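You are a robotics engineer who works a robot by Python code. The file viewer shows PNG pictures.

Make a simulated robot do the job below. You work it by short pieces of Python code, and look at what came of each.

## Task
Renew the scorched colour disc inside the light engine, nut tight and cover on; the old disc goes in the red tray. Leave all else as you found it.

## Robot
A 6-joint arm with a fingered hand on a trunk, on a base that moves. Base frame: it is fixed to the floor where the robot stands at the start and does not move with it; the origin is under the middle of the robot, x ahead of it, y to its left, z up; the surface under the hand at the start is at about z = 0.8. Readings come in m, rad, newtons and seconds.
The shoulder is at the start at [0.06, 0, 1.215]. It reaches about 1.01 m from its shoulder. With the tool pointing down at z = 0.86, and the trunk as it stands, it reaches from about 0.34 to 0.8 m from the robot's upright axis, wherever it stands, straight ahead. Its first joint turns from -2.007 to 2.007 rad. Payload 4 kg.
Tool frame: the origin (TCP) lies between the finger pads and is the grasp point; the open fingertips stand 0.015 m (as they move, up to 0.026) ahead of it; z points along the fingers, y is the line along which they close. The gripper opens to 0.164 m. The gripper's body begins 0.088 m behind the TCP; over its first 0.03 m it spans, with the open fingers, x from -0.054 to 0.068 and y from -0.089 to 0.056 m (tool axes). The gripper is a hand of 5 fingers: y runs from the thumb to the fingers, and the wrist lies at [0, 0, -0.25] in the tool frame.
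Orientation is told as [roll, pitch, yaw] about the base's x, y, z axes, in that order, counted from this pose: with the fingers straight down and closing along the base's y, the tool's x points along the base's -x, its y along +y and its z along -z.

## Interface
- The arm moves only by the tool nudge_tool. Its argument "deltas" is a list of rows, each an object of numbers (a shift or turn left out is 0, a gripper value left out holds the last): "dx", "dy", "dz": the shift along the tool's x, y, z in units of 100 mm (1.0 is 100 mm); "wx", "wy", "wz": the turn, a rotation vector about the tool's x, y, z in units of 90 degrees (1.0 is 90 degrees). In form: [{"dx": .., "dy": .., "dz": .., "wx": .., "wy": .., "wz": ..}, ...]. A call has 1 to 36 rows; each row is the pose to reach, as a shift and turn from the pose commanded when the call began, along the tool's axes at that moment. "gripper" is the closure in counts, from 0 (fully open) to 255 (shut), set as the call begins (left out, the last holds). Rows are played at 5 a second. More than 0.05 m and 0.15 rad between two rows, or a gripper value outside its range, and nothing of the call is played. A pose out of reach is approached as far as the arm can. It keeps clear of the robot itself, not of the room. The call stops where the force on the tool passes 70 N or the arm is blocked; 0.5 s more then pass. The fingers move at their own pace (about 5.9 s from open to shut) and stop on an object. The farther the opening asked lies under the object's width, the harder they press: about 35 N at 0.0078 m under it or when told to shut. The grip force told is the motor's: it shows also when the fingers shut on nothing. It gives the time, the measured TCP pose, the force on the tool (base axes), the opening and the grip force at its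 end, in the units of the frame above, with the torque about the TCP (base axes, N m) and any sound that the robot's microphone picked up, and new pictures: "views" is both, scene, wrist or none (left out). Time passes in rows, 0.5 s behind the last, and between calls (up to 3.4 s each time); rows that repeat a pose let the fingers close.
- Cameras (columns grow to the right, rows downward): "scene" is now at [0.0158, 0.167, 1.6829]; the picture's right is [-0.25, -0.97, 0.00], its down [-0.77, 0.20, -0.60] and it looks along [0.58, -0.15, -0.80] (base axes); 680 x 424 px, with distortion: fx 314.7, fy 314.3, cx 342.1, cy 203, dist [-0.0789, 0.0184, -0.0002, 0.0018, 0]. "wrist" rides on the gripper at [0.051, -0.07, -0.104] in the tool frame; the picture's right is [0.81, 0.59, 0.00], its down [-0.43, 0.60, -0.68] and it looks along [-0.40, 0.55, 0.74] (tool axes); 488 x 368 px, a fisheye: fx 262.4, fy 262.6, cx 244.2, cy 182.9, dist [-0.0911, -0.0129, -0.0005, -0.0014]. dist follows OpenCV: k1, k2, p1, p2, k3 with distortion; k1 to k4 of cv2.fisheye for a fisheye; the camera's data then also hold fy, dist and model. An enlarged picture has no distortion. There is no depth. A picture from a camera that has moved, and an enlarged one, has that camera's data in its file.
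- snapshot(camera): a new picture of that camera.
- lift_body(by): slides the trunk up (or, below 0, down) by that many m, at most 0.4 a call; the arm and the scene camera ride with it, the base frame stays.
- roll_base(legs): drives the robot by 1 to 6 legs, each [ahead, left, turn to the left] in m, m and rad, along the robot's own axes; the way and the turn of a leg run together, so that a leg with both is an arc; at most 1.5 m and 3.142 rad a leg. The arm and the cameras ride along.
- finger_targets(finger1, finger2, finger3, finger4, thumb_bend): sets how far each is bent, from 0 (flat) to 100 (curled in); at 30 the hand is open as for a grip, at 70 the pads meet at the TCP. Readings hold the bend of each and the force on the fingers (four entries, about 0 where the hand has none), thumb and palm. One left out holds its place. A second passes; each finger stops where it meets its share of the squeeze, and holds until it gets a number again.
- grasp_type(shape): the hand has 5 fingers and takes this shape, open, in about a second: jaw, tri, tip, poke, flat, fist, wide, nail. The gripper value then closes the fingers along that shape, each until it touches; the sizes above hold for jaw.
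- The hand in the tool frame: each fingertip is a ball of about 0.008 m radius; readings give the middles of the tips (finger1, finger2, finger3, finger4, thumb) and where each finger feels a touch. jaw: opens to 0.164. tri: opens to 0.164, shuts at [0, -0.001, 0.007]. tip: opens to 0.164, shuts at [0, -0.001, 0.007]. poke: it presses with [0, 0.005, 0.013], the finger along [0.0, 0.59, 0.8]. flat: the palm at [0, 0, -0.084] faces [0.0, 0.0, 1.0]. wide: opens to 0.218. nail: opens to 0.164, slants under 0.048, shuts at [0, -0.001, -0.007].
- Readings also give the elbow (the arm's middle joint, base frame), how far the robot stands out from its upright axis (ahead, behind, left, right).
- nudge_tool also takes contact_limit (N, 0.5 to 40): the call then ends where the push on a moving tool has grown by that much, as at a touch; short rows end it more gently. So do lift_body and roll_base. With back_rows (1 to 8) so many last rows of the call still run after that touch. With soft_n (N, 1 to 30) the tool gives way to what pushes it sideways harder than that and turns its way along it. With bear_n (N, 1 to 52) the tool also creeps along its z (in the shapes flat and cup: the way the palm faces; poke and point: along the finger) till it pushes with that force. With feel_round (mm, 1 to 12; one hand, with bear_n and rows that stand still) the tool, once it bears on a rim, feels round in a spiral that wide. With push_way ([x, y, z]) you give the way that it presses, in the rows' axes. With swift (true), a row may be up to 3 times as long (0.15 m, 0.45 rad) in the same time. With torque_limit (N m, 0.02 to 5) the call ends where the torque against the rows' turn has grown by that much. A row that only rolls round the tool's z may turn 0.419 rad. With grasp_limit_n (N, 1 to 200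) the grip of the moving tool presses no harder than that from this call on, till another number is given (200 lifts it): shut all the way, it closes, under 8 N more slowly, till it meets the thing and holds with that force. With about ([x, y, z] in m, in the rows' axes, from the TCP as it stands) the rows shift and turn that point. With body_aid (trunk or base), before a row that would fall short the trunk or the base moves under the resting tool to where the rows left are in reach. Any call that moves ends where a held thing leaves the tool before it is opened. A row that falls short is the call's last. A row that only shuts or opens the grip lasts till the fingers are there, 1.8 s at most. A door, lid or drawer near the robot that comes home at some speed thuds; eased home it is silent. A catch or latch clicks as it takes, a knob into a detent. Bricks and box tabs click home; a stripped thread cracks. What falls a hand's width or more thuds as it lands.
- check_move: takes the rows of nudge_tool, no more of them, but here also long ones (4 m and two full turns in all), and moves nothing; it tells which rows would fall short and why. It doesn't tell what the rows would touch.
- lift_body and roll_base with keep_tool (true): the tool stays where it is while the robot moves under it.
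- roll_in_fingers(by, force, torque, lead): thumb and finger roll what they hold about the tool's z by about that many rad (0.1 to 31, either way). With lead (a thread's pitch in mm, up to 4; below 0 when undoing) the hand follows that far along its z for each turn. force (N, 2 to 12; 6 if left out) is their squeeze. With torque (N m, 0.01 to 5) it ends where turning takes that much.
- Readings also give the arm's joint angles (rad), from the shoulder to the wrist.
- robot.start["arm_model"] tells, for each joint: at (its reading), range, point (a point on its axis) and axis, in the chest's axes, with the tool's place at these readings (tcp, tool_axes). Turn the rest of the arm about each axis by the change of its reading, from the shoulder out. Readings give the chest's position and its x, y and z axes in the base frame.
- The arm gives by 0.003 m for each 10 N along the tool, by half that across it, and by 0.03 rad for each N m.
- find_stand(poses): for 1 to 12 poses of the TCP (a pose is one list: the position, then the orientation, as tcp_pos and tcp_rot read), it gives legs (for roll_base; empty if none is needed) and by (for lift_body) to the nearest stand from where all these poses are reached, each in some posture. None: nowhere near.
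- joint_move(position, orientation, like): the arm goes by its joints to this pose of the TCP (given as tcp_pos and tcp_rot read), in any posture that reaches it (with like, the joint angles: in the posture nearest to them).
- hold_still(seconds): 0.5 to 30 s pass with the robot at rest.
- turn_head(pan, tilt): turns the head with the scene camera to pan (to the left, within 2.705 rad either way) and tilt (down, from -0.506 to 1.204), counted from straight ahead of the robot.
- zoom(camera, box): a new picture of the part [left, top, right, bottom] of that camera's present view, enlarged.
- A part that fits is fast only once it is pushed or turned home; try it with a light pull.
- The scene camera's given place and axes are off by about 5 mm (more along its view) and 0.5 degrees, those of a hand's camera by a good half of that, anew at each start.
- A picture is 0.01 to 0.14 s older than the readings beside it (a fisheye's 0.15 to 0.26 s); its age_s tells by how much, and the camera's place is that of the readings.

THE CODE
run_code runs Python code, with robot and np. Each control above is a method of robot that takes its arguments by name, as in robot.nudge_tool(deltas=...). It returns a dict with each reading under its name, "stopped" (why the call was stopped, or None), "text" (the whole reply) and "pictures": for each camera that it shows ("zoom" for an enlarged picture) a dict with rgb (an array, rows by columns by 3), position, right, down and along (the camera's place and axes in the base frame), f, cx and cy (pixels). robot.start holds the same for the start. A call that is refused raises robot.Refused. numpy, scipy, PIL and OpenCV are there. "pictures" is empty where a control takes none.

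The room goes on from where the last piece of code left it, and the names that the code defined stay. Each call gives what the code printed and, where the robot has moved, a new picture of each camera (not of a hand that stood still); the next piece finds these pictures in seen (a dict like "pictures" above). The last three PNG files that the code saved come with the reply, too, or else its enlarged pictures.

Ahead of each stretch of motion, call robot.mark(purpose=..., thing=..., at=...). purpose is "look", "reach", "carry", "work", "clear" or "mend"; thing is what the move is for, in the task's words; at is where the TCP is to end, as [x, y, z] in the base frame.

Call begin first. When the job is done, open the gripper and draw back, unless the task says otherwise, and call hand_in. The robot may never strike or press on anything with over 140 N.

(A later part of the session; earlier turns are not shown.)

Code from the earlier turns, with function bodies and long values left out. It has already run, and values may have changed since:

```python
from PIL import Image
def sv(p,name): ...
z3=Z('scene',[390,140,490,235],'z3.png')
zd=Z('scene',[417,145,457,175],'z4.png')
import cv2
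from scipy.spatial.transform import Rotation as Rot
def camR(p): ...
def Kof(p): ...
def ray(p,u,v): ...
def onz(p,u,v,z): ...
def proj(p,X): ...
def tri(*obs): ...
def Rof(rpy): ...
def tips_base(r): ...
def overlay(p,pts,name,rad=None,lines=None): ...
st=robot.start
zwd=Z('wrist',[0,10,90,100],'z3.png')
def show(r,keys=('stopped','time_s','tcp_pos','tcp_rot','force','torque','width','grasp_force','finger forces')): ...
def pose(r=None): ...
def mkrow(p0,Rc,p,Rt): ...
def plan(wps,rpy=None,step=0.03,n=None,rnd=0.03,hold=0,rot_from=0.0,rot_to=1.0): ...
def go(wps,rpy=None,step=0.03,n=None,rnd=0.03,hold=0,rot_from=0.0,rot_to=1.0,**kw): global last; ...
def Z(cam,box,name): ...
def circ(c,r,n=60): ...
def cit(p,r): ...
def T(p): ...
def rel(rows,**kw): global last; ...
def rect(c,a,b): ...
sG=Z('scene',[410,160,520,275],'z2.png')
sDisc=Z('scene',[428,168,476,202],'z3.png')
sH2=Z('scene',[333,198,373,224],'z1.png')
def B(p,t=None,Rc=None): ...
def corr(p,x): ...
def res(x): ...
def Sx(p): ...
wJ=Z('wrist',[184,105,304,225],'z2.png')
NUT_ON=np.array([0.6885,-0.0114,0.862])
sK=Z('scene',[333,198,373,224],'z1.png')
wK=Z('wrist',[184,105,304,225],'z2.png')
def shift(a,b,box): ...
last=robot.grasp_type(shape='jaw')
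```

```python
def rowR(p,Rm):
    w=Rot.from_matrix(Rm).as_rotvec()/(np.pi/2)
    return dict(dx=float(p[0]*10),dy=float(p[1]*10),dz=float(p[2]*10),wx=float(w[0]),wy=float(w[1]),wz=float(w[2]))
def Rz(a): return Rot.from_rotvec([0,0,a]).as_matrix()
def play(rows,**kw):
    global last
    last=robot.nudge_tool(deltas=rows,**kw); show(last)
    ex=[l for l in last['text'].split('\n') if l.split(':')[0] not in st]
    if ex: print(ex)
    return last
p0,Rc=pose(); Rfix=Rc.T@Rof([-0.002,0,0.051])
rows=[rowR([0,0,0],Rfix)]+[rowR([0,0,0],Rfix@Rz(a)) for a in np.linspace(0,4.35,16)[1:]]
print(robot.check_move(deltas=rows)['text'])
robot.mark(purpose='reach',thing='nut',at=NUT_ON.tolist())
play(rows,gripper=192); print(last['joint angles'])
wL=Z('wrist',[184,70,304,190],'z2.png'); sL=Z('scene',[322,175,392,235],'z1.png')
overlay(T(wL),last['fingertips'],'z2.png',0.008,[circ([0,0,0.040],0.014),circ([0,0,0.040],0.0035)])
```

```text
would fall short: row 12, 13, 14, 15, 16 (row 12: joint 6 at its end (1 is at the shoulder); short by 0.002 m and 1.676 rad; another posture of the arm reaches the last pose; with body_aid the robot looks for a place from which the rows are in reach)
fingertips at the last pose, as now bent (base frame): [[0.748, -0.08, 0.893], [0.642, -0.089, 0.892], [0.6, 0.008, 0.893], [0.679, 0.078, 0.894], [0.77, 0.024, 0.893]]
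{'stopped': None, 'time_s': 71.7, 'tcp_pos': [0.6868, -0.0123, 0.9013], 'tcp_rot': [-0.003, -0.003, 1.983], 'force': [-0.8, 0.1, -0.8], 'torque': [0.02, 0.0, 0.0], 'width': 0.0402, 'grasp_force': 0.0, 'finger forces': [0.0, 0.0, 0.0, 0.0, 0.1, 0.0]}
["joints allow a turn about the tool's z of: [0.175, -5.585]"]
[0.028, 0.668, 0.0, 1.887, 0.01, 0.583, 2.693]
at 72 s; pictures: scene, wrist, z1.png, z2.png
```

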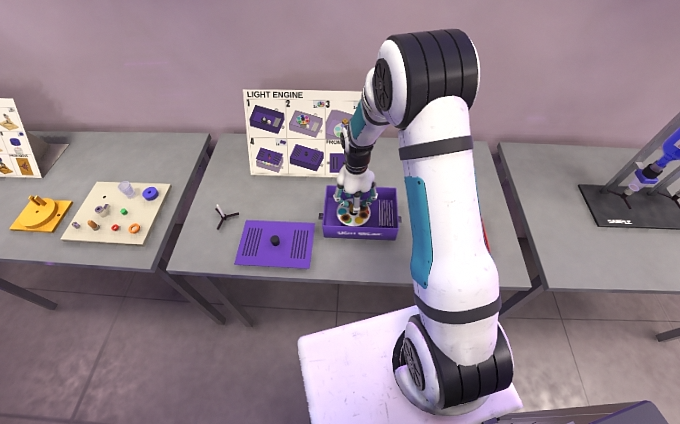

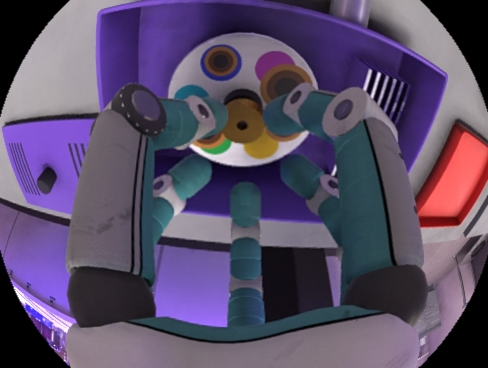

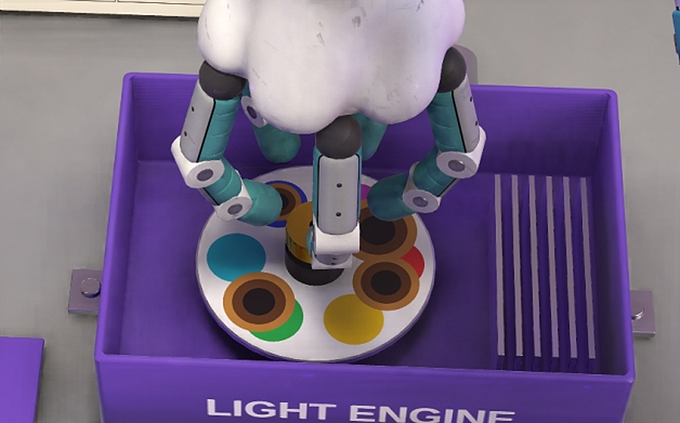

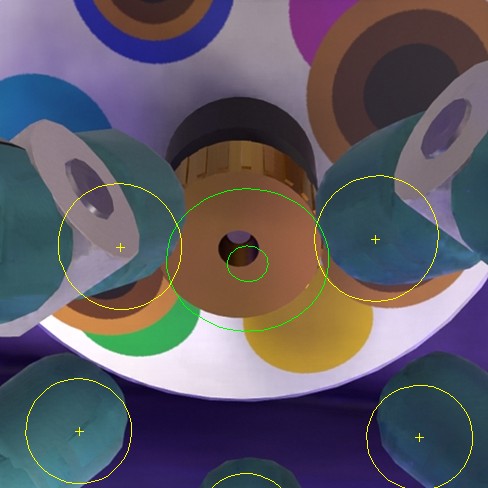

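```python
c=onz(T(wL),238.5,248.5,0.0408); print(c, pose()[0]+pose()[1]@c)
dz=0.0395
rel([(c[0]*f,c[1]*f,dz*g) for f,g in [(0.5,0.15),(1,0.38),(1,0.63),(1,0.86),(1,1)]],contact_limit=4)
def lookn(h=0.0015,name='z2.png'):
    w=Z('wrist',[184,105,304,225],name); overlay(T(w),[],name,None,[circ([0,0,h],0.014),circ([0,0,h],0.0035)]); return w
wM=lookn()
```

```text
[ 0.0002 -0.003   0.0408] [ 0.6897 -0.0111  0.8605]
{'stopped': None, 'time_s': 73.7, 'tcp_pos': [0.6903, -0.0107, 0.8608], 'tcp_rot': [-0.002, -0.003, 1.983], 'force': [0.0, -0.1, -0.1], 'torque': [0.01, -0.01, -0.02], 'width': 0.0402, 'grasp_force': 0.1, 'finger forces': [0.0, 0.0, 0.0, 0.1, 0.0, 0.1]}
["joints allow a turn about the tool's z of: [0.175, -5.585]"]
at 74 s; pictures: scene, wrist, z2.png
```

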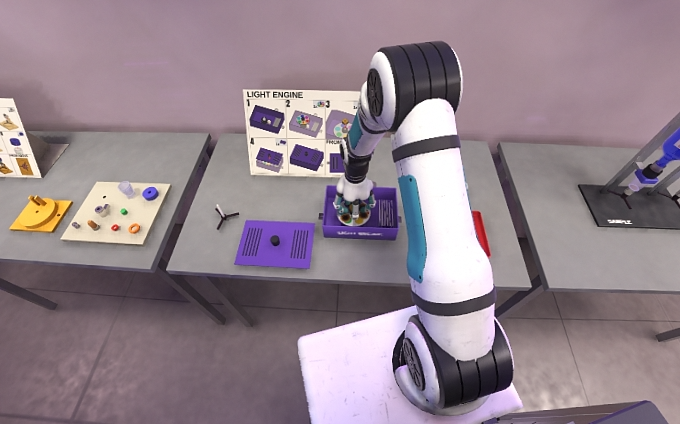

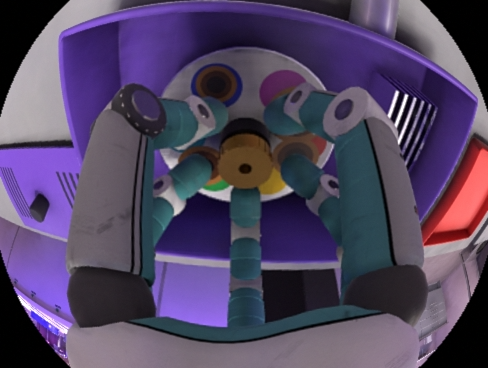

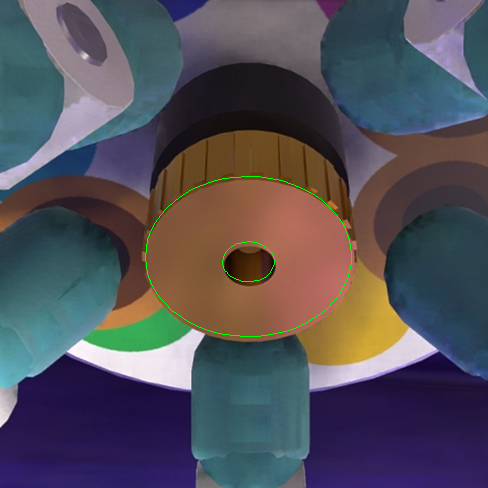

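```python
robot.mark(purpose='work',thing='nut',at=[0.6895,-0.011,0.863])
rel([(0,0,0)],gripper=255,grasp_limit_n=15)
def turn(a,dz=0,first=(0.08,0.2,0.4),rate=0.36,dxy=(0,0),**kw):
    s=np.sign(a); A=[f for f in first if f<abs(a)]; a0=A[-1] if A else 0
    A+=list(np.linspace(a0,abs(a),int(np.ceil((abs(a)-a0)/rate))+1)[1:])
    return rel([(dxy[0]*x/abs(a),dxy[1]*x/abs(a),dz*x/abs(a),s*x) for x in A],**kw)
turn(-5.4,-0.0013,torque_limit=1.0); print(last['joint angles'],last['fingertips'])
wN=lookn(); sN=Z('scene',[333,198,373,224],'z1.png'); print(shift(sH2,sN,(325,135,375,175)))
```

```text
{'stopped': None, 'time_s': 75.2, 'tcp_pos': [0.6908, -0.0116, 0.86], 'tcp_rot': [-0.001, -0.006, 1.985], 'force': [-1.1, 0.3, -0.1], 'torque': [0.06, 0.04, 0.0], 'width': 0.0224, 'grasp_force': 10.5, 'finger forces': [9.1, 9.5, 10.8, 9.9, 9.1, 0.1]}
['mean force: [-0.33, 0.04, 0.2]', 'touch: [[0.0106, -0.0027, 0.0058], [0.0072, 0.0108, 0.0059], [-0.0093, 0.0125, 0.0056], [-0.0129, -0.0036, 0.0059], [0.0013, -0.0131, 0.0058]]', "joints allow a turn about the tool's z of: [0.175, -5.585]"]
{'stopped': None, 'time_s': 79.0, 'tcp_pos': [0.6894, -0.0119, 0.8613], 'tcp_rot': [0.007, -0.003, 1.102], 'force': [-2.5, -1.0, -0.3], 'torque': [0.03, 0.05, 0.0], 'width': 0.0225, 'grasp_force': 15.3, 'finger forces': [12.9, 15.3, 14.9, 14.9, 12.0, 0.0]}
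['touch: [[0.0122, -0.0032, 0.0064], [0.008, 0.0109, 0.0068], [-0.0101, 0.0121, 0.0051], [-0.0132, -0.0048, 0.0058], [0.0001, -0.0119, 0.0054]]', "joints allow a turn about the tool's z of: [5.585, -0.175]"]
[0.026, 0.764, 0.0, 1.854, 0.014, 0.527, -2.71] [[0.0159, -0.0052, 0.0058], [0.0116, 0.0144, 0.006], [-0.0107, 0.016, 0.0062], [-0.0188, -0.0058, 0.0066], [0.0005, -0.0175, 0.0061]]
[-0.0553 -1.9184  0.9392]
at 79 s; pictures: scene, wrist, z2.png, z1.png
```

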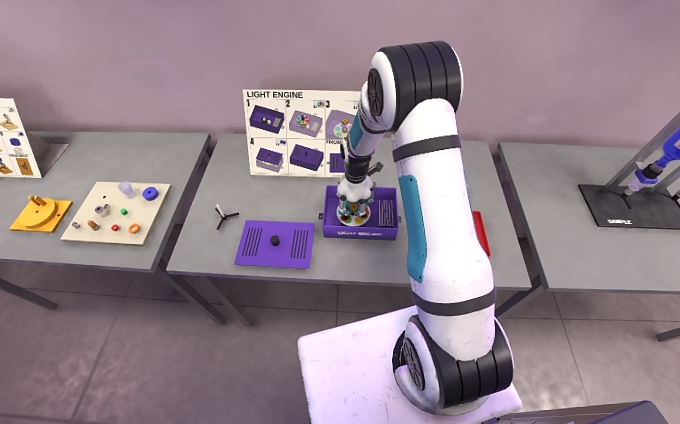

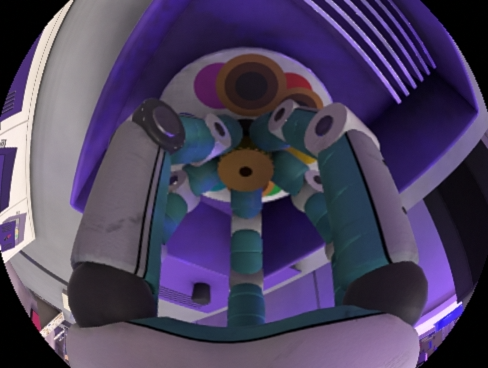

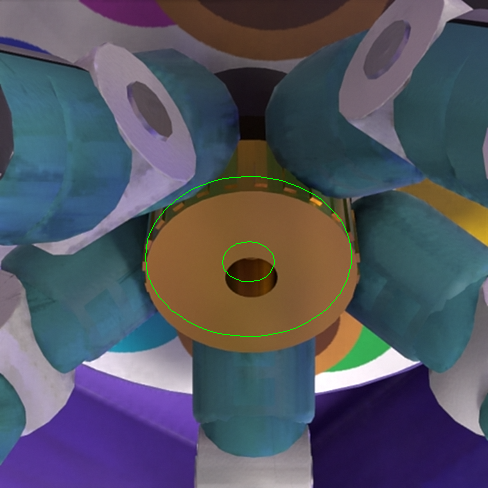

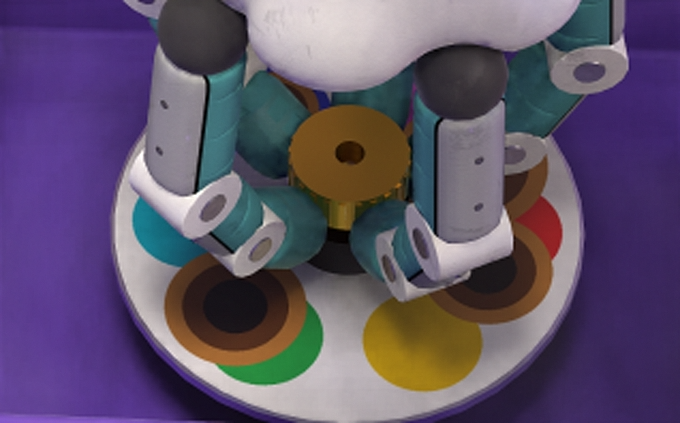

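```python
import re
def meanf(r):
    return np.array(r.get('mean force',r['force']))
def angs(a,first=(0.1,0.3),rate=0.39,lastp=(0.12,)):
    s=np.sign(a); a=abs(a); A=list(first); e=a-(lastp[0] if lastp else 0)
    A+=list(np.linspace(A[-1],e,int(np.ceil((e-A[-1])/rate))+1)[1:])
    if lastp: A.append(a)
    return s*np.array(A)
pulled=0.0004; nstroke=1
def undo_stroke():
    global pulled,nstroke
    A=angs(5.4)
    rel([(0,0,pulled,0)]*2+[(0,0,pulled,a) for a in A],gripper=195)
    w=lookn(name='z3.png')
    rel([(0,0,0)],gripper=255,grasp_limit_n=12)
    A=angs(-5.4); pulled=0.0015
    rows=[(0,0,-0.00086*a/-5.4-pulled*np.clip((a/-5.4-0.75)/0.25,0,1),a) for a in A]
    rel(rows+[rows[-1]]*2,torque_limit=1.0); nstroke+=1
    s=Z('scene',[333,198,373,224],'z1.png'); sh=shift(sN,s,(325,132,375,172)); print(nstroke,'rise px',sh,'F',meanf(last)); lookn()
    return sh
undo_stroke()
```

```text
{'stopped': None, 'time_s': 83.9, 'tcp_pos': [0.6903, -0.0112, 0.8614], 'tcp_rot': [-0.002, 0.0, 1.977], 'force': [0.4, 1.2, 0.1], 'torque': [-0.01, 0.01, -0.03], 'width': 0.0382, 'grasp_force': 0.1, 'finger forces': [0.0, 0.0, 0.0, 0.0, 0.0, 0.0]}
["joints allow a turn about the tool's z of: [0.175, -5.585]"]
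{'stopped': None, 'time_s': 85.2, 'tcp_pos': [0.6902, -0.0111, 0.8609], 'tcp_rot': [0.0, 0.0, 1.982], 'force': [-0.1, 0.4, 0.0], 'torque': [-0.02, 0.02, 0.0], 'width': 0.0225, 'grasp_force': 8.0, 'finger forces': [7.7, 7.5, 8.1, 8.0, 6.7, 0.0]}
['mean force: [-0.44, 0.09, 0.11]', 'touch: [[0.0108, -0.0052, 0.0061], [0.0068, 0.0112, 0.0072], [-0.0078, 0.0122, 0.0052], [-0.0139, -0.0032, 0.0076], [-0.0002, -0.013, 0.0058]]', "joints allow a turn about the tool's z of: [0.175, -5.585]"]
{'stopped': None, 'time_s': 88.9, 'tcp_pos': [0.6895, -0.0108, 0.8624], 'tcp_rot': [0.004, -0.004, 1.102], 'force': [-3.4, -2.5, -2.8], 'torque': [-0.02, 0.03, -0.04], 'width': 0.022, 'grasp_force': 11.7, 'finger forces': [11.2, 11.9, 11.7, 10.2, 9.8, 0.1]}
['mean force: [-2.26, -2.16, -2.87]', 'touch: [[0.0123, -0.0047, 0.0061], [0.0069, 0.0113, 0.0068], [-0.0083, 0.0127, 0.0075], [-0.0125, -0.0041, 0.0054], [0.0002, -0.0124, 0.0063]]', "joints allow a turn about the tool's z of: [5.585, -0.175]"]
2 rise px [-0.4541 -1.7177  0.9807] F [-2.26 -2.16 -2.87]
at 89 s; pictures: scene, wrist, z3.png, z1.png, z2.png
```

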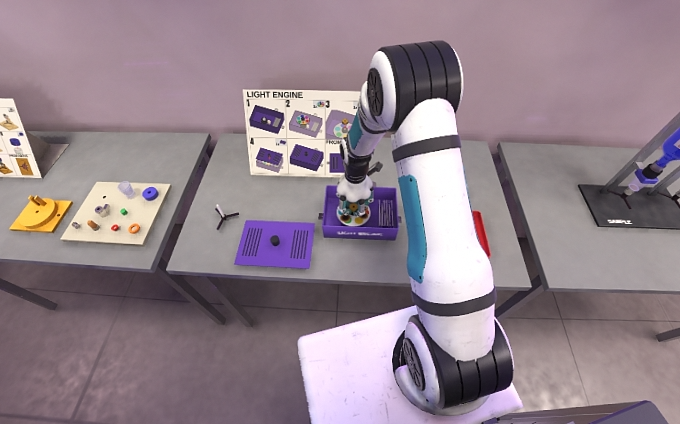

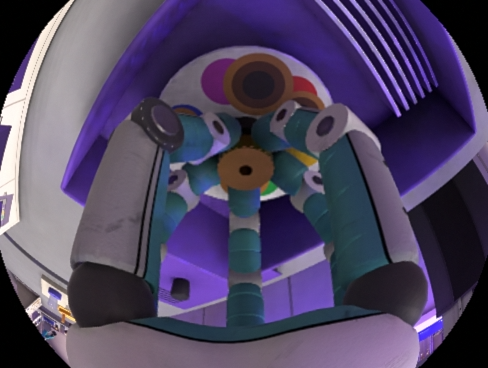

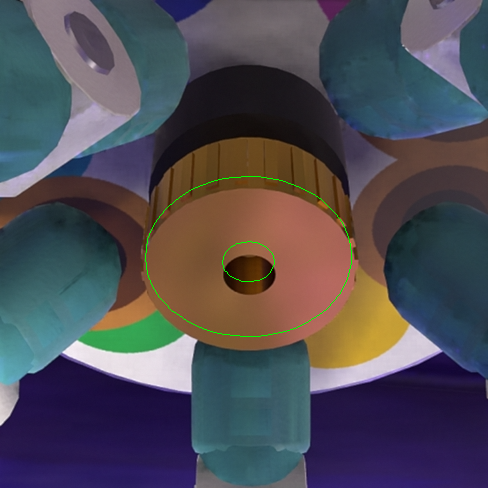

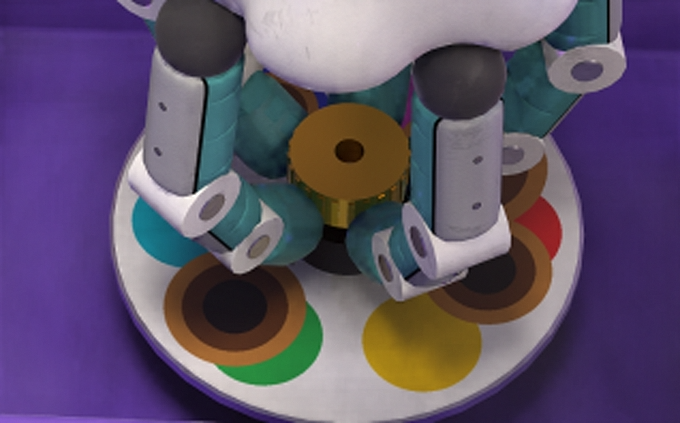

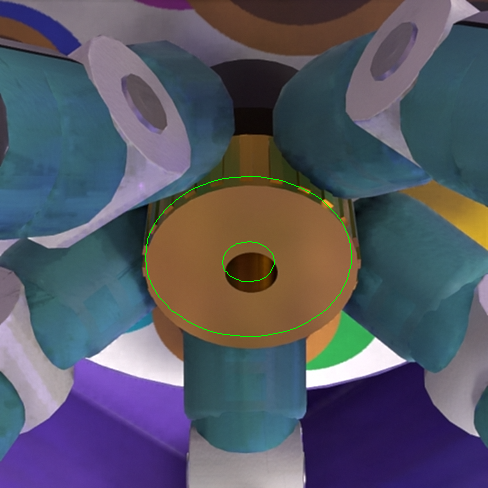

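```python
import io,contextlib
prev=-1.72
for i in range(3):
    buf=io.StringIO()
    with contextlib.redirect_stdout(buf): sh=undo_stroke()
    F=meanf(last); print(nstroke,sh,F,last['tcp_pos'],last['stopped'],last['width'],[l for l in buf.getvalue().split('\n') if 'sound' in l])
    if F[2]>-1.6 or last['stopped'] or prev-sh[1]>3.5: break
    prev=sh[1]
```

```text
3 [ 0.366  -3.258   0.9772] [ 1.75 -3.06 -2.4 ] [0.6912, -0.0125, 0.8625] None 0.0204 []
4 [ 0.3972 -6.099   0.9789] [-1.79 -2.38 -5.07] [0.6896, -0.011, 0.8641] None 0.0202 []
5 [ -2.4392 -15.1928   0.9744] [-1.72 -1.43 -1.08] [0.6909, -0.0104, 0.8653] None 0.0203 []
at 117 s; pictures: scene, wrist, z3.png, z1.png, z2.png
```

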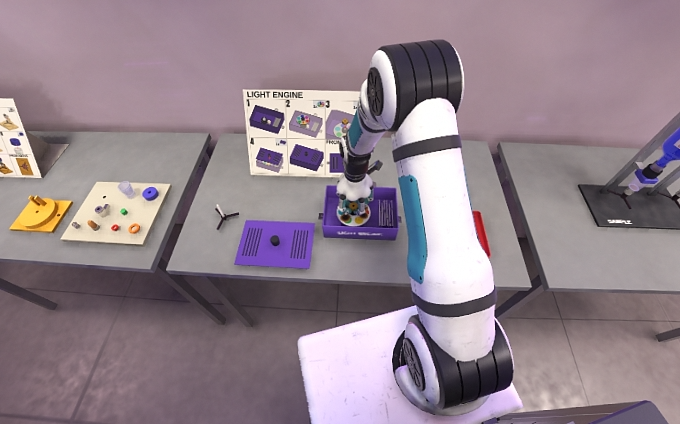

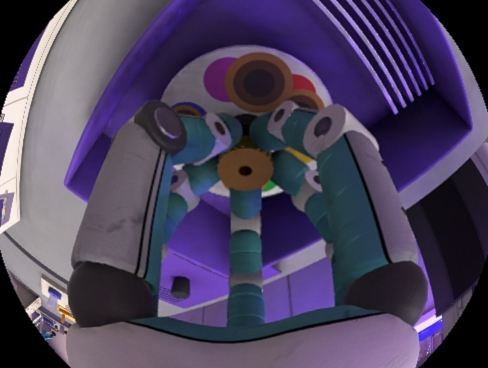

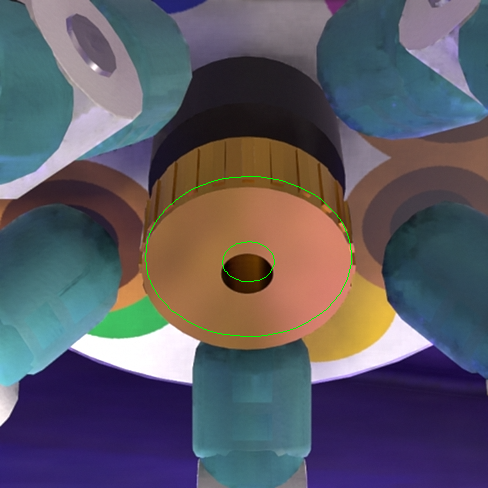

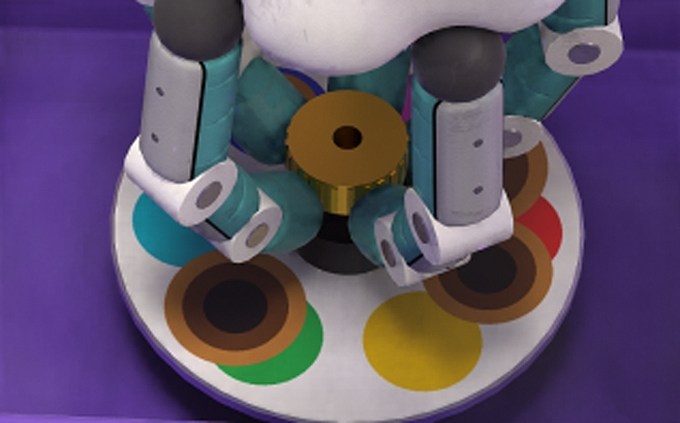

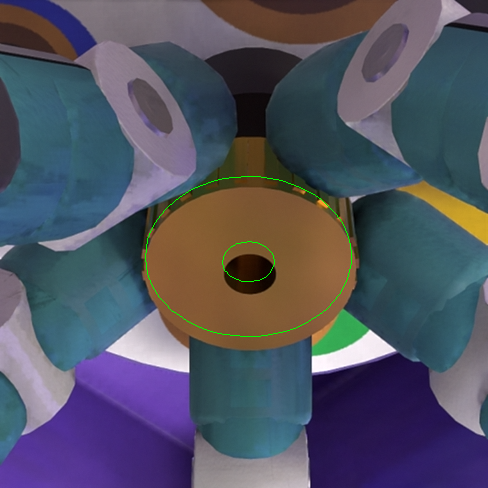

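```python
NUT_OFF=np.array([0.727,-0.254,0.815])
wNutFree=Z('wrist',[60,0,420,260],None); sNutFree=Z('scene',[333,198,373,224],None); nutFreeFull=seen['wrist']
robot.mark(purpose='carry',thing='nut',at=NUT_OFF.tolist())
rel([(0,0,-z) for z in (0.002,0.005,0.010,0.015,0.02,0.025)],contact_limit=6)
wO=lookn(); sO=Z('scene',[333,195,373,221],'z1.png')
```

```text
{'stopped': None, 'time_s': 118.5, 'tcp_pos': [0.6901, -0.0102, 0.8912], 'tcp_rot': [0.003, 0.002, 1.101], 'force': [0.4, 0.0, -0.7], 'torque': [-0.02, 0.03, -0.01], 'width': 0.0216, 'grasp_force': 8.7, 'finger forces': [8.2, 7.2, 8.2, 9.0, 8.6, 0.0]}
['touch: [[0.0108, -0.0043, 0.0073], [0.0074, 0.0108, 0.0053], [-0.0089, 0.0124, 0.0059], [-0.0132, -0.005, 0.007], [-0.0004, -0.0122, 0.0057]]', "joints allow a turn about the tool's z of: [5.585, -0.175]"]
at 118 s; pictures: scene, wrist, z2.png, z1.png
```

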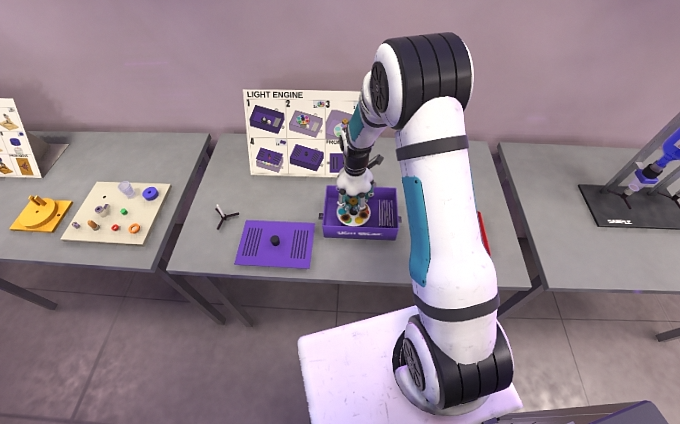

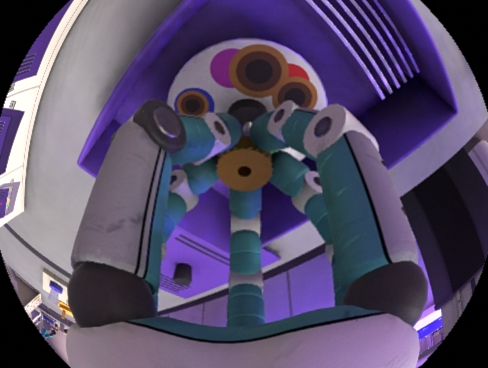

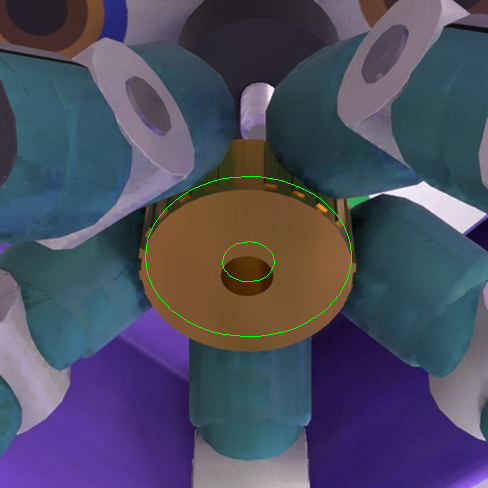

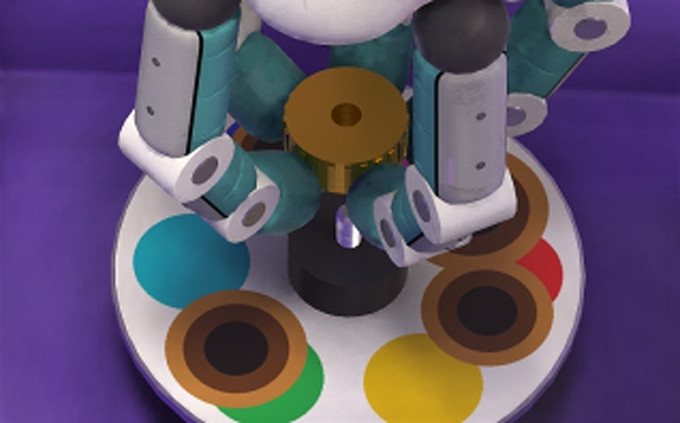

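```python
x,y=NUT_OFF[:2]
go([[0.69,-0.012,0.925],[x,y,0.925],[x,y,0.832]],[0,0,0.45],step=0.04,rnd=0.035)
go([[x,y,0.805]],[0,0,0.45],step=0.0035,contact_limit=3)
wP=lookn(); sP=Z('scene',[400,175,450,215],'z1.png')
```

```text
{'stopped': None, 'time_s': 121.8, 'tcp_pos': [0.727, -0.254, 0.8309], 'tcp_rot': [0.005, -0.006, 0.454], 'force': [0.4, 0.6, 0.1], 'torque': [0.01, 0.02, -0.01], 'width': 0.0217, 'grasp_force': 8.6, 'finger forces': [8.0, 7.3, 8.2, 9.2, 8.7, 0.1]}
['touch: [[0.0112, -0.0038, 0.0058], [0.0068, 0.0108, 0.0061], [-0.0084, 0.0125, 0.0064], [-0.0128, -0.0031, 0.0078], [-0.0003, -0.0121, 0.0063]]', "joints allow a turn about the tool's z of: [5.411, -0.524]"]
{'stopped': "stopped in row 8: the force on the tool changed by as much as was asked; the commanded pose now lies on the row's line, as far along as the tool got", 'time_s': 123.8, 'tcp_pos': [0.7271, -0.2531, 0.8155], 'tcp_rot': [0.002, -0.001, 0.444], 'force': [-0.3, -0.2, 0.5], 'torque': [-0.02, -0.03, 0.04], 'width': 0.0214, 'grasp_force': 9.2, 'finger forces': [9.2, 8.0, 9.3, 9.6, 10.1, 0.0]}
['touch: [[0.0119, -0.0042, 0.0065], [0.0061, 0.0114, 0.0062], [-0.0075, 0.0133, 0.0059], [-0.012, -0.0042, 0.0057], [-0.0002, -0.0118, 0.0065]]', "joints allow a turn about the tool's z of: [5.411, -0.524]", "stopped in row 8: the force on the tool changed by as much as was asked; the commanded pose now lies on the row's line, as far along as the tool got"]
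at 124 s; pictures: scene, wrist, z2.png, z1.png
```

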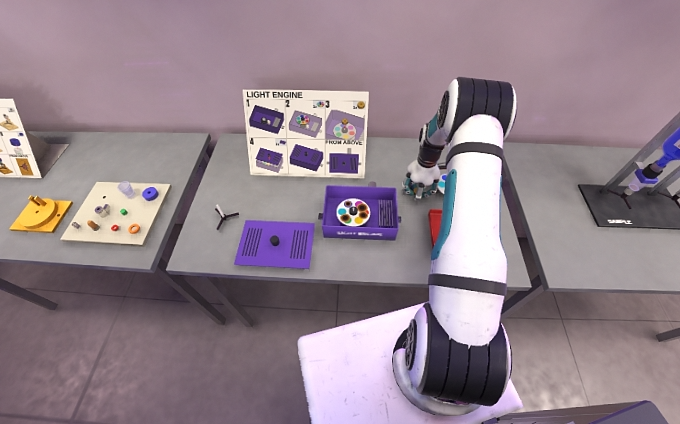

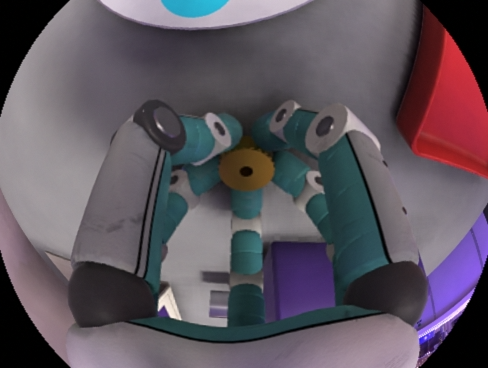

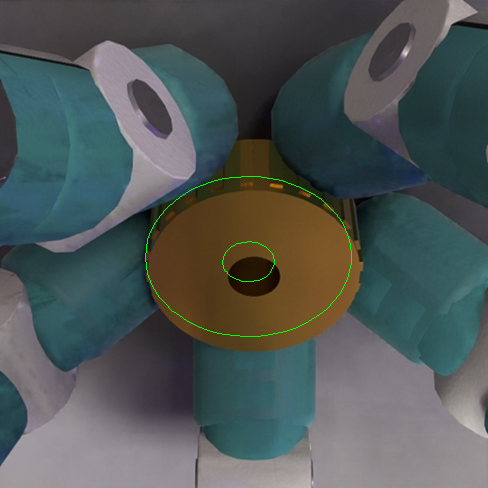

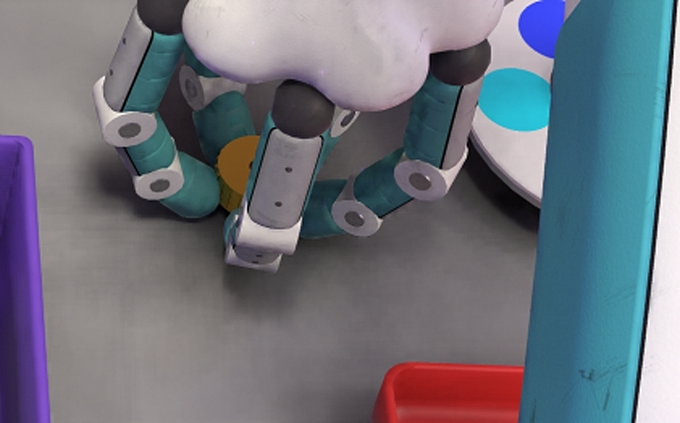

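```python
sQ=Z('scene',[333,195,373,221],'z3.png')
robot.mark(purpose='clear',thing='nut',at=[0.727,-0.254,0.9])
rel([(0,0,-0.0003)],gripper=188)
wP2=lookn(name='z4.png'); wP3=Z('wrist',[80,0,330,60],None)
YD=-0.155
robot.mark(purpose='reach',thing='scorched colour disc',at=[0.6895,-0.011,0.848])
go([[x,y,0.925],[0.6895,-0.011,0.925],[0.6895,-0.011,0.88]],[0,0,YD],step=0.04,rnd=0.035)
wQ=Z('wrist',[184,75,304,195],'z2.png'); sQ2=Z('scene',[400,180,440,210],'z1.png')
overlay(T(wQ),[[0,0,0.0235]],'z2.png',None,[circ([0,0,0.032],0.015),circ([0,0,0.032],0.0035)])
```

```text
{'stopped': None, 'time_s': 125.2, 'tcp_pos': [0.727, -0.2529, 0.8159], 'tcp_rot': [0.002, -0.001, 0.444], 'force': [0.5, 1.0, 2.0], 'torque': [0.04, -0.02, 0.01], 'width': 0.0424, 'grasp_force': 0.1, 'finger forces': [0.1, 0.0, 0.7, 0.1, 0.4, 0.0]}
['touch: [-, -, [-0.0159, 0.0237, 0.0163], -, [0.0012, -0.0316, 0.0163]]', "joints allow a turn about the tool's z of: [5.411, -0.524]"]
{'stopped': None, 'time_s': 128.9, 'tcp_pos': [0.6905, -0.0116, 0.8796], 'tcp_rot': [-0.005, -0.002, -0.15], 'force': [0.4, -0.8, 1.0], 'torque': [0.0, 0.0, 0.0], 'width': 0.0425, 'grasp_force': 0.0, 'finger forces': [0.1, 0.0, 0.1, 0.0, 0.0, 0.1]}
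["joints allow a turn about the tool's z of: [4.363, -1.571]"]
at 129 s; pictures: scene, wrist, z4.png, z1.png, z2.png
```

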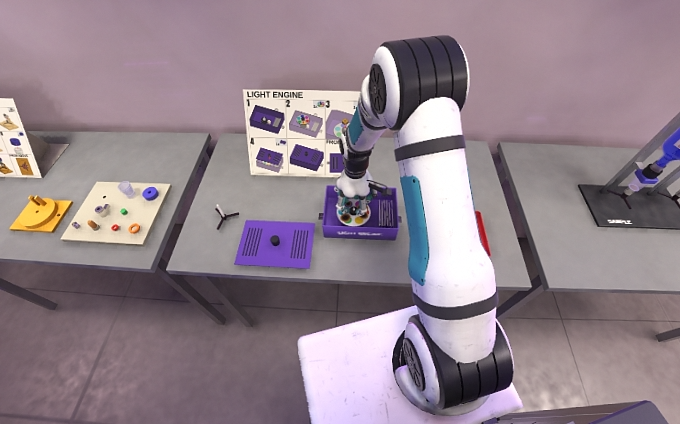

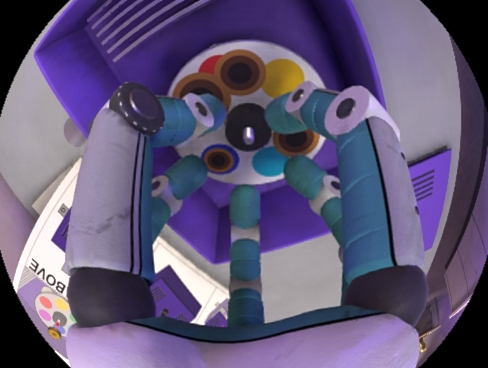

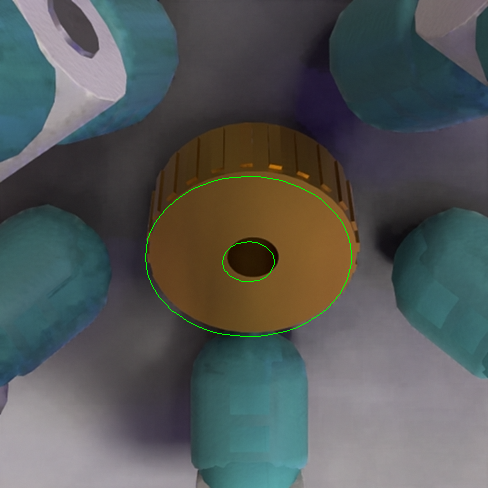

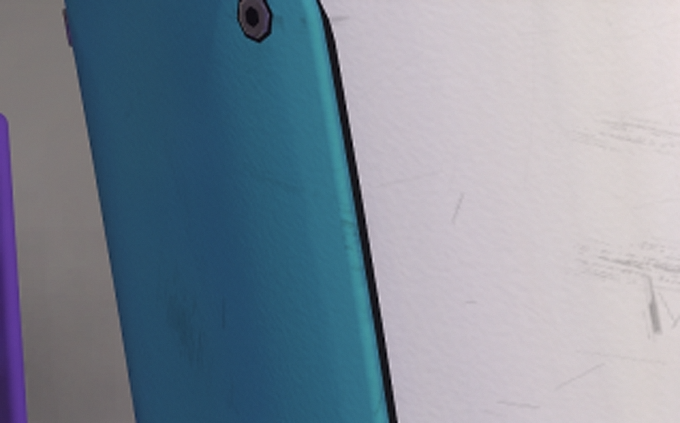

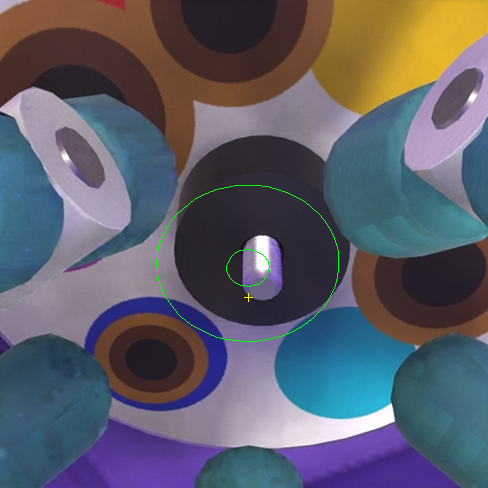

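```python
def enh(p,name,box=None,g=3,o=10,k=2):
    a=np.clip((p['rgb'].astype(float)-o)*g,0,255).astype(np.uint8); im=Image.fromarray(a)
    if box: im=im.crop(box)
    im.resize((im.width*k,im.height*k),Image.BICUBIC).save(name)
enh(sQ,'z1.png',(270,170,430,330),2,10,4); enh(wQ,'z2.png',(160,120,370,340),2,10,3)
def zat(p,u,v,xy):
    o,d=ray(p,u,v); t=((np.array(xy)[:2]-o[:2])@d[:2])/(d[:2]@d[:2]); return (o+t*d)[2]
a=onz(T(wP2),253,171,0.0025); print('nut h',zat(T(wP2),253,123,a)-0.0025, onz(T(wP2),253,257,0.0025))
print('spot',tri((Sx(sH2),274,107),(B(wQ),151,359)))
```

```text
nut h 0.01144210726542476 [0.0005 0.0003 0.0025]
spot (array([ 0.7283, -0.0022,  0.8302]), [0.0005, 0.0005])
at 129 s; pictures: z1.png, z2.png
```

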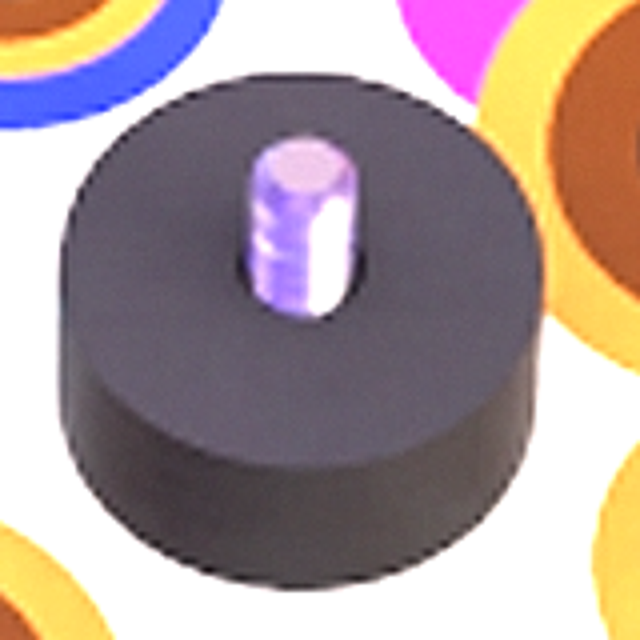

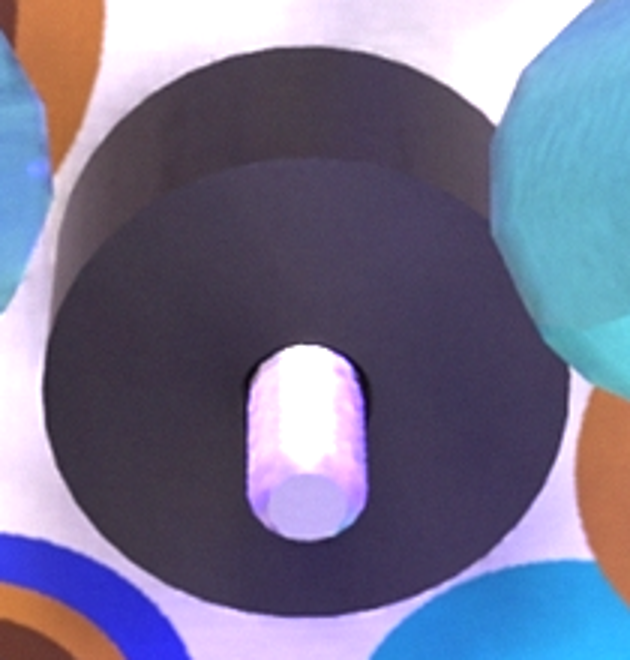

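```python
print('tip',tri((Sx(sQ),270+305/4,170+166/4),(B(wQ),160+307/3,120+507/3)))
print('hub',tri((Sx(sQ),270+302/4,170+268/4),(B(wQ),160+307/3,120+398/3)))
print('hub dia scene',np.linalg.norm(onz(Sx(sQ),270+60/4,170+268/4,0.846)-onz(Sx(sQ),270+545/4,170+268/4,0.846)))
for h in (0.032,0.034,0.036):
    a,b=onz(T(wQ),262.3,120+158/3,h),onz(T(wQ),262.3,120+617/3,h); c=(a+b)/2
    print(h,c,np.linalg.norm(a-b),'foot',zat(T(wQ),262.3,120+46/3,a)-h,'tip',zat(T(wQ),262.3,289,c)-h, pose()[0]+pose()[1]@c)
```

```text
tip (array([ 0.6902, -0.0098,  0.8539]), [0.0008, 0.0008])
hub (array([ 0.69  , -0.0099,  0.8436]), [0.001, 0.001])
hub dia scene 0.028051614588727205
0.032 [ 0.0035 -0.0008  0.032 ] 0.0286757142395814 foot 0.012845902917658386 tip -0.010185171082415012 [ 0.687  -0.0121  0.8476]
0.034 [0.0028 0.0002 0.034 ] 0.02909741588604522 foot 0.013034813239662268 tip -0.010334952998188235 [ 0.6878 -0.0112  0.8456]
0.036 [0.0021 0.0012 0.036 ] 0.02951911753250906 foot 0.013223723561666158 tip -0.010484734913961478 [ 0.6886 -0.0103  0.8436]
at 129 s; pictures: none, as the robot has not moved
```

```python
rel([(0.0014,0.0001,0.005),(0.0026,0.0003,0.012),(0.0026,0.0003,0.02),(0.0026,0.0003,0.026)]+[(0.0026,0.0003,z) for z in np.arange(0.0275,0.036,0.0015)],contact_limit=2.5)
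wR=lookn(0.003); sR=Z('scene',[333,195,373,221],'z1.png'); print(last['fingertips'])
```

```text
{'stopped': "stopped in row 8: the force on the tool changed by as much as was asked; the commanded pose now lies on the row's line, as far along as the tool got", 'time_s': 131.2, 'tcp_pos': [0.687, -0.0119, 0.8508], 'tcp_rot': [-0.005, -0.001, -0.15], 'force': [0.3, 0.4, -0.2], 'torque': [-0.03, -0.04, 0.03], 'width': 0.0416, 'grasp_force': 0.1, 'finger forces': [0.0, 0.1, 0.4, 0.0, 0.1, 0.1]}
["joints allow a turn about the tool's z of: [4.363, -1.571]", "stopped in row 8: the force on the tool changed by as much as was asked; the commanded pose now lies on the row's line, as far along as the tool got"]
[[0.0281, -0.0095, 0.0068], [0.018, 0.0243, 0.007], [-0.0167, 0.0241, 0.007], [-0.0276, -0.0095, 0.006], [-0.0001, -0.0288, 0.0072]]
at 131 s; pictures: scene, wrist, z2.png, z1.png
```

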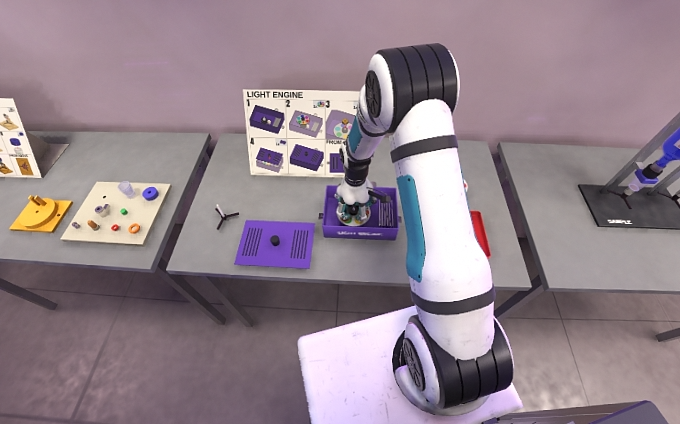

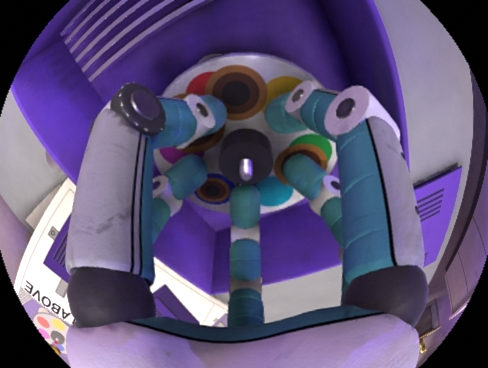

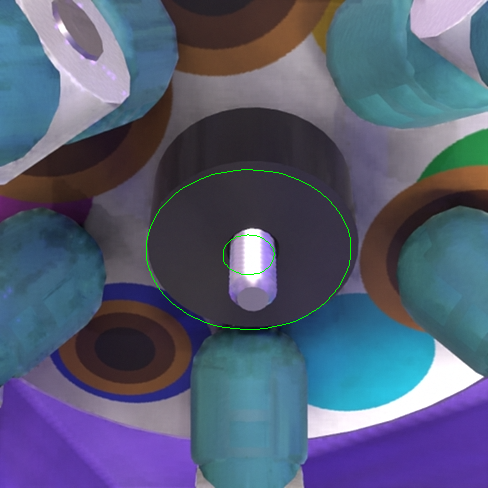

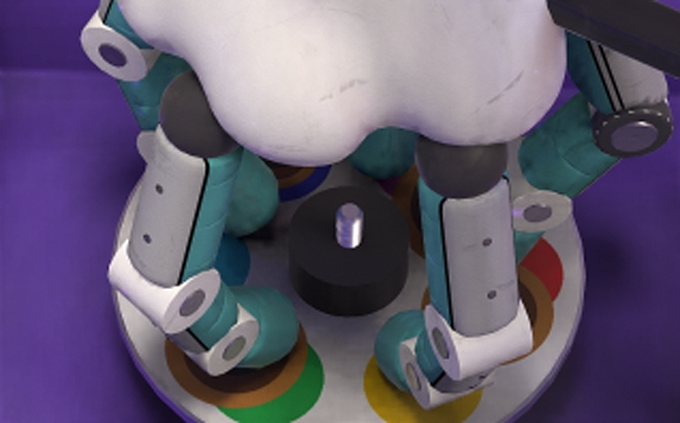

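```python
rel([(0.0003,0.0002,0.0004),(0.0003,0.0002,0.0008),(0.0003,0.0002,0.0012)]+[(0.0003,0.0002,0.0016)]*3,gripper=255,grasp_limit_n=12); print(last['fingertips'])
def ref():
    return dict(w=Z('wrist',[184,105,304,225],None),s=Z('scene',[333,195,373,221],None),full=robot.snapshot(camera='wrist')['pictures']['wrist'],wa=Z('wrist',[20,0,200,130],None),wb=Z('wrist',[150,200,330,320],None),rd=last)
R_seat=ref()
robot.mark(purpose='carry',thing='scorched colour disc',at=[0.55,-0.32,0.83])
rel([(0,0,-z) for z in (0.002,0.005,0.010,0.015,0.02,0.025,0.03,0.035)],contact_limit=8); print(last['fingertips'])
R_up=ref(); sv(R_seat['w'],'z1.png'); sv(R_up['w'],'z2.png'); sv(R_up['s'],'z3.png')
```

```text
{'stopped': None, 'time_s': 133.6, 'tcp_pos': [0.6873, -0.0112, 0.8507], 'tcp_rot': [-0.008, -0.002, -0.148], 'force': [0.4, -0.8, 2.4], 'torque': [-0.01, -0.02, -0.01], 'width': 0.0207, 'grasp_force': 12.2, 'finger forces': [11.1, 11.4, 12.2, 11.1, 15.5, 0.0]}
['mean force: [-0.16, -1.17, 3.46]', 'touch: [[0.012, -0.0028, 0.0055], [0.0083, 0.0123, 0.0067], [-0.0102, 0.0116, 0.0064], [-0.0129, -0.0041, 0.0055], [0.0001, -0.0126, 0.0079]]', "joints allow a turn about the tool's z of: [4.363, -1.571]"]
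[[0.0169, -0.0047, 0.0055], [0.0109, 0.0163, 0.0062], [-0.0121, 0.0164, 0.0062], [-0.0179, -0.0064, 0.0061], [-0.0003, -0.0172, 0.0074]]
{'stopped': None, 'time_s': 136.3, 'tcp_pos': [0.6864, -0.0114, 0.8844], 'tcp_rot': [-0.008, -0.002, -0.148], 'force': [0.9, 0.0, -0.7], 'torque': [0.0, 0.01, -0.02], 'width': 0.0203, 'grasp_force': 12.4, 'finger forces': [11.3, 11.6, 12.3, 10.5, 13.8, 0.1]}
['touch: [[0.0126, -0.0029, 0.0061], [0.0093, 0.0126, 0.0059], [-0.0099, 0.0125, 0.0062], [-0.0134, -0.0031, 0.006], [0.0015, -0.012, 0.0067]]', "joints allow a turn about the tool's z of: [4.363, -1.571]"]
[[0.0169, -0.0047, 0.0055], [0.0118, 0.0157, 0.0061], [-0.0121, 0.0164, 0.0062], [-0.0179, -0.0064, 0.0061], [-0.0003, -0.0172, 0.0074]]
at 136 s; pictures: scene, wrist, z1.png, z2.png, z3.png
```

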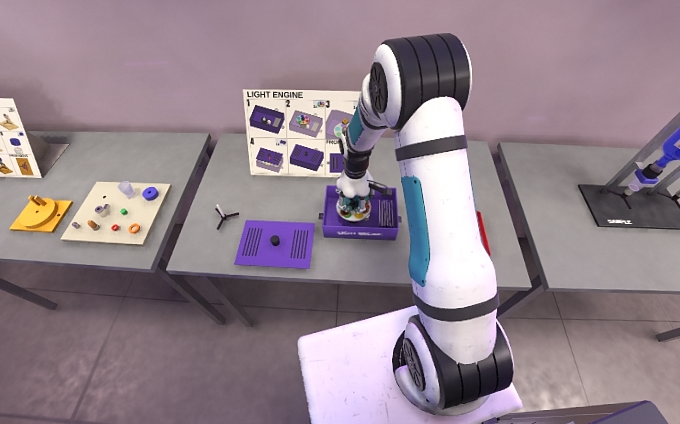

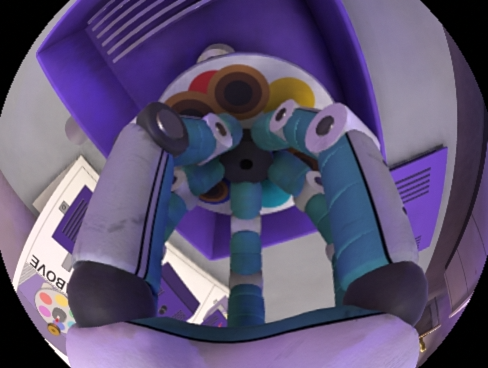

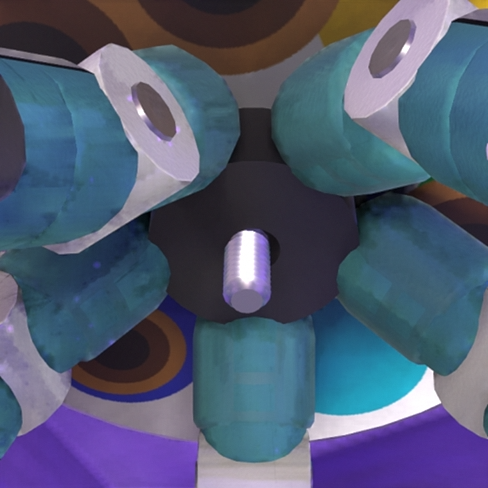

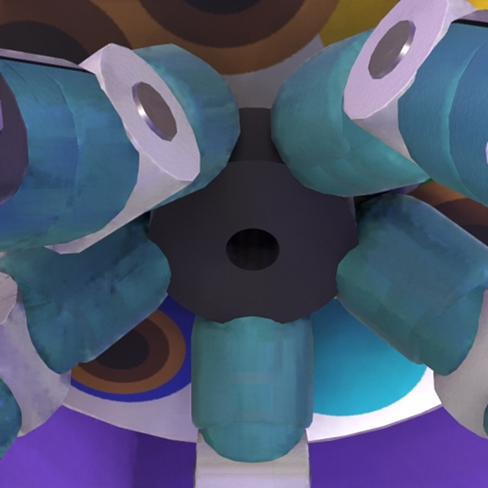

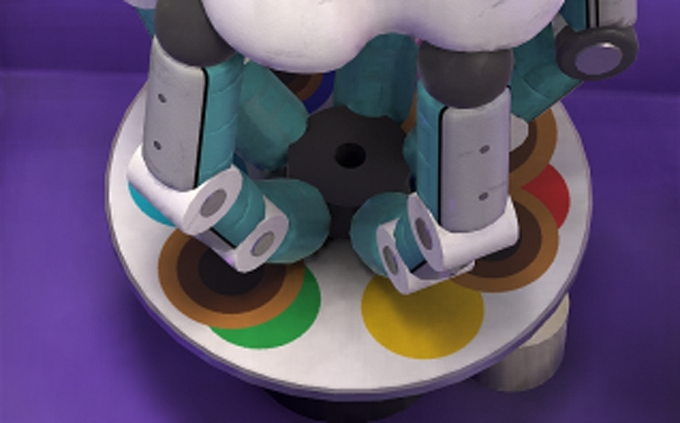

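```python
print(tri((Sx(sG),207,183),(zwd,340,398),(Sx(z3),226,191)))
for z in (0.815,0.82,0.825):
    C=np.array([onz(Sx(sG),*q,z) for q in [(203,179),(394,186),(437,356)]]); print(C,(C[0]+C[2])/2,np.linalg.norm(np.diff(C,axis=0),axis=1))
a=onz(Sx(sG),380,353,0.82); print('rim h',0.82-zat(Sx(sG),376,365,a))
print('new disc', [onz(Sx(sDisc),356,181,z) for z in (0.82,0.83,0.84)], tri((Sx(sDisc),356,181),(Sx(zd),355,187)))
for z in (0.805,0.815,0.825):
    print(z,np.linalg.norm(onz(Sx(sDisc),214,206,z)-onz(Sx(sDisc),473,215,z)),onz(Sx(sDisc),214,206,z))
sv(wP3,'z1.png')
```

```text
(array([ 0.6567, -0.2712,  0.7969]), [0.0033, 0.0028, 0.0028])
[[ 0.6475 -0.2592  0.815 ]
 [ 0.5941 -0.4262  0.815 ]
 [ 0.4297 -0.3725  0.815 ]] [ 0.5386 -0.3158  0.815 ] [0.1753 0.173 ]
[[ 0.6446 -0.2567  0.82  ]
 [ 0.5914 -0.4227  0.82  ]
 [ 0.428  -0.3694  0.82  ]] [ 0.5363 -0.313   0.82  ] [0.1743 0.172 ]
[[ 0.6416 -0.2541  0.825 ]
 [ 0.5888 -0.4192  0.825 ]
 [ 0.4263 -0.3662  0.825 ]] [ 0.5339 -0.3102  0.825 ] [0.1733 0.171 ]
rim h 0.01807643776986856
new disc [array([ 0.7277, -0.3902,  0.82  ]), array([ 0.7208, -0.3836,  0.83  ]), array([ 0.7139, -0.3771,  0.84  ])] (array([ 0.7122, -0.3754,  0.8425]), [0.0, 0.0])
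0.805 0.0746467733877083 [ 0.7402 -0.3558  0.805 ]
0.815 0.07379019658053555 [ 0.7333 -0.3498  0.815 ]
0.825 0.07293361977336246 [ 0.7264 -0.3437  0.825 ]
at 136 s; pictures: z1.png
```

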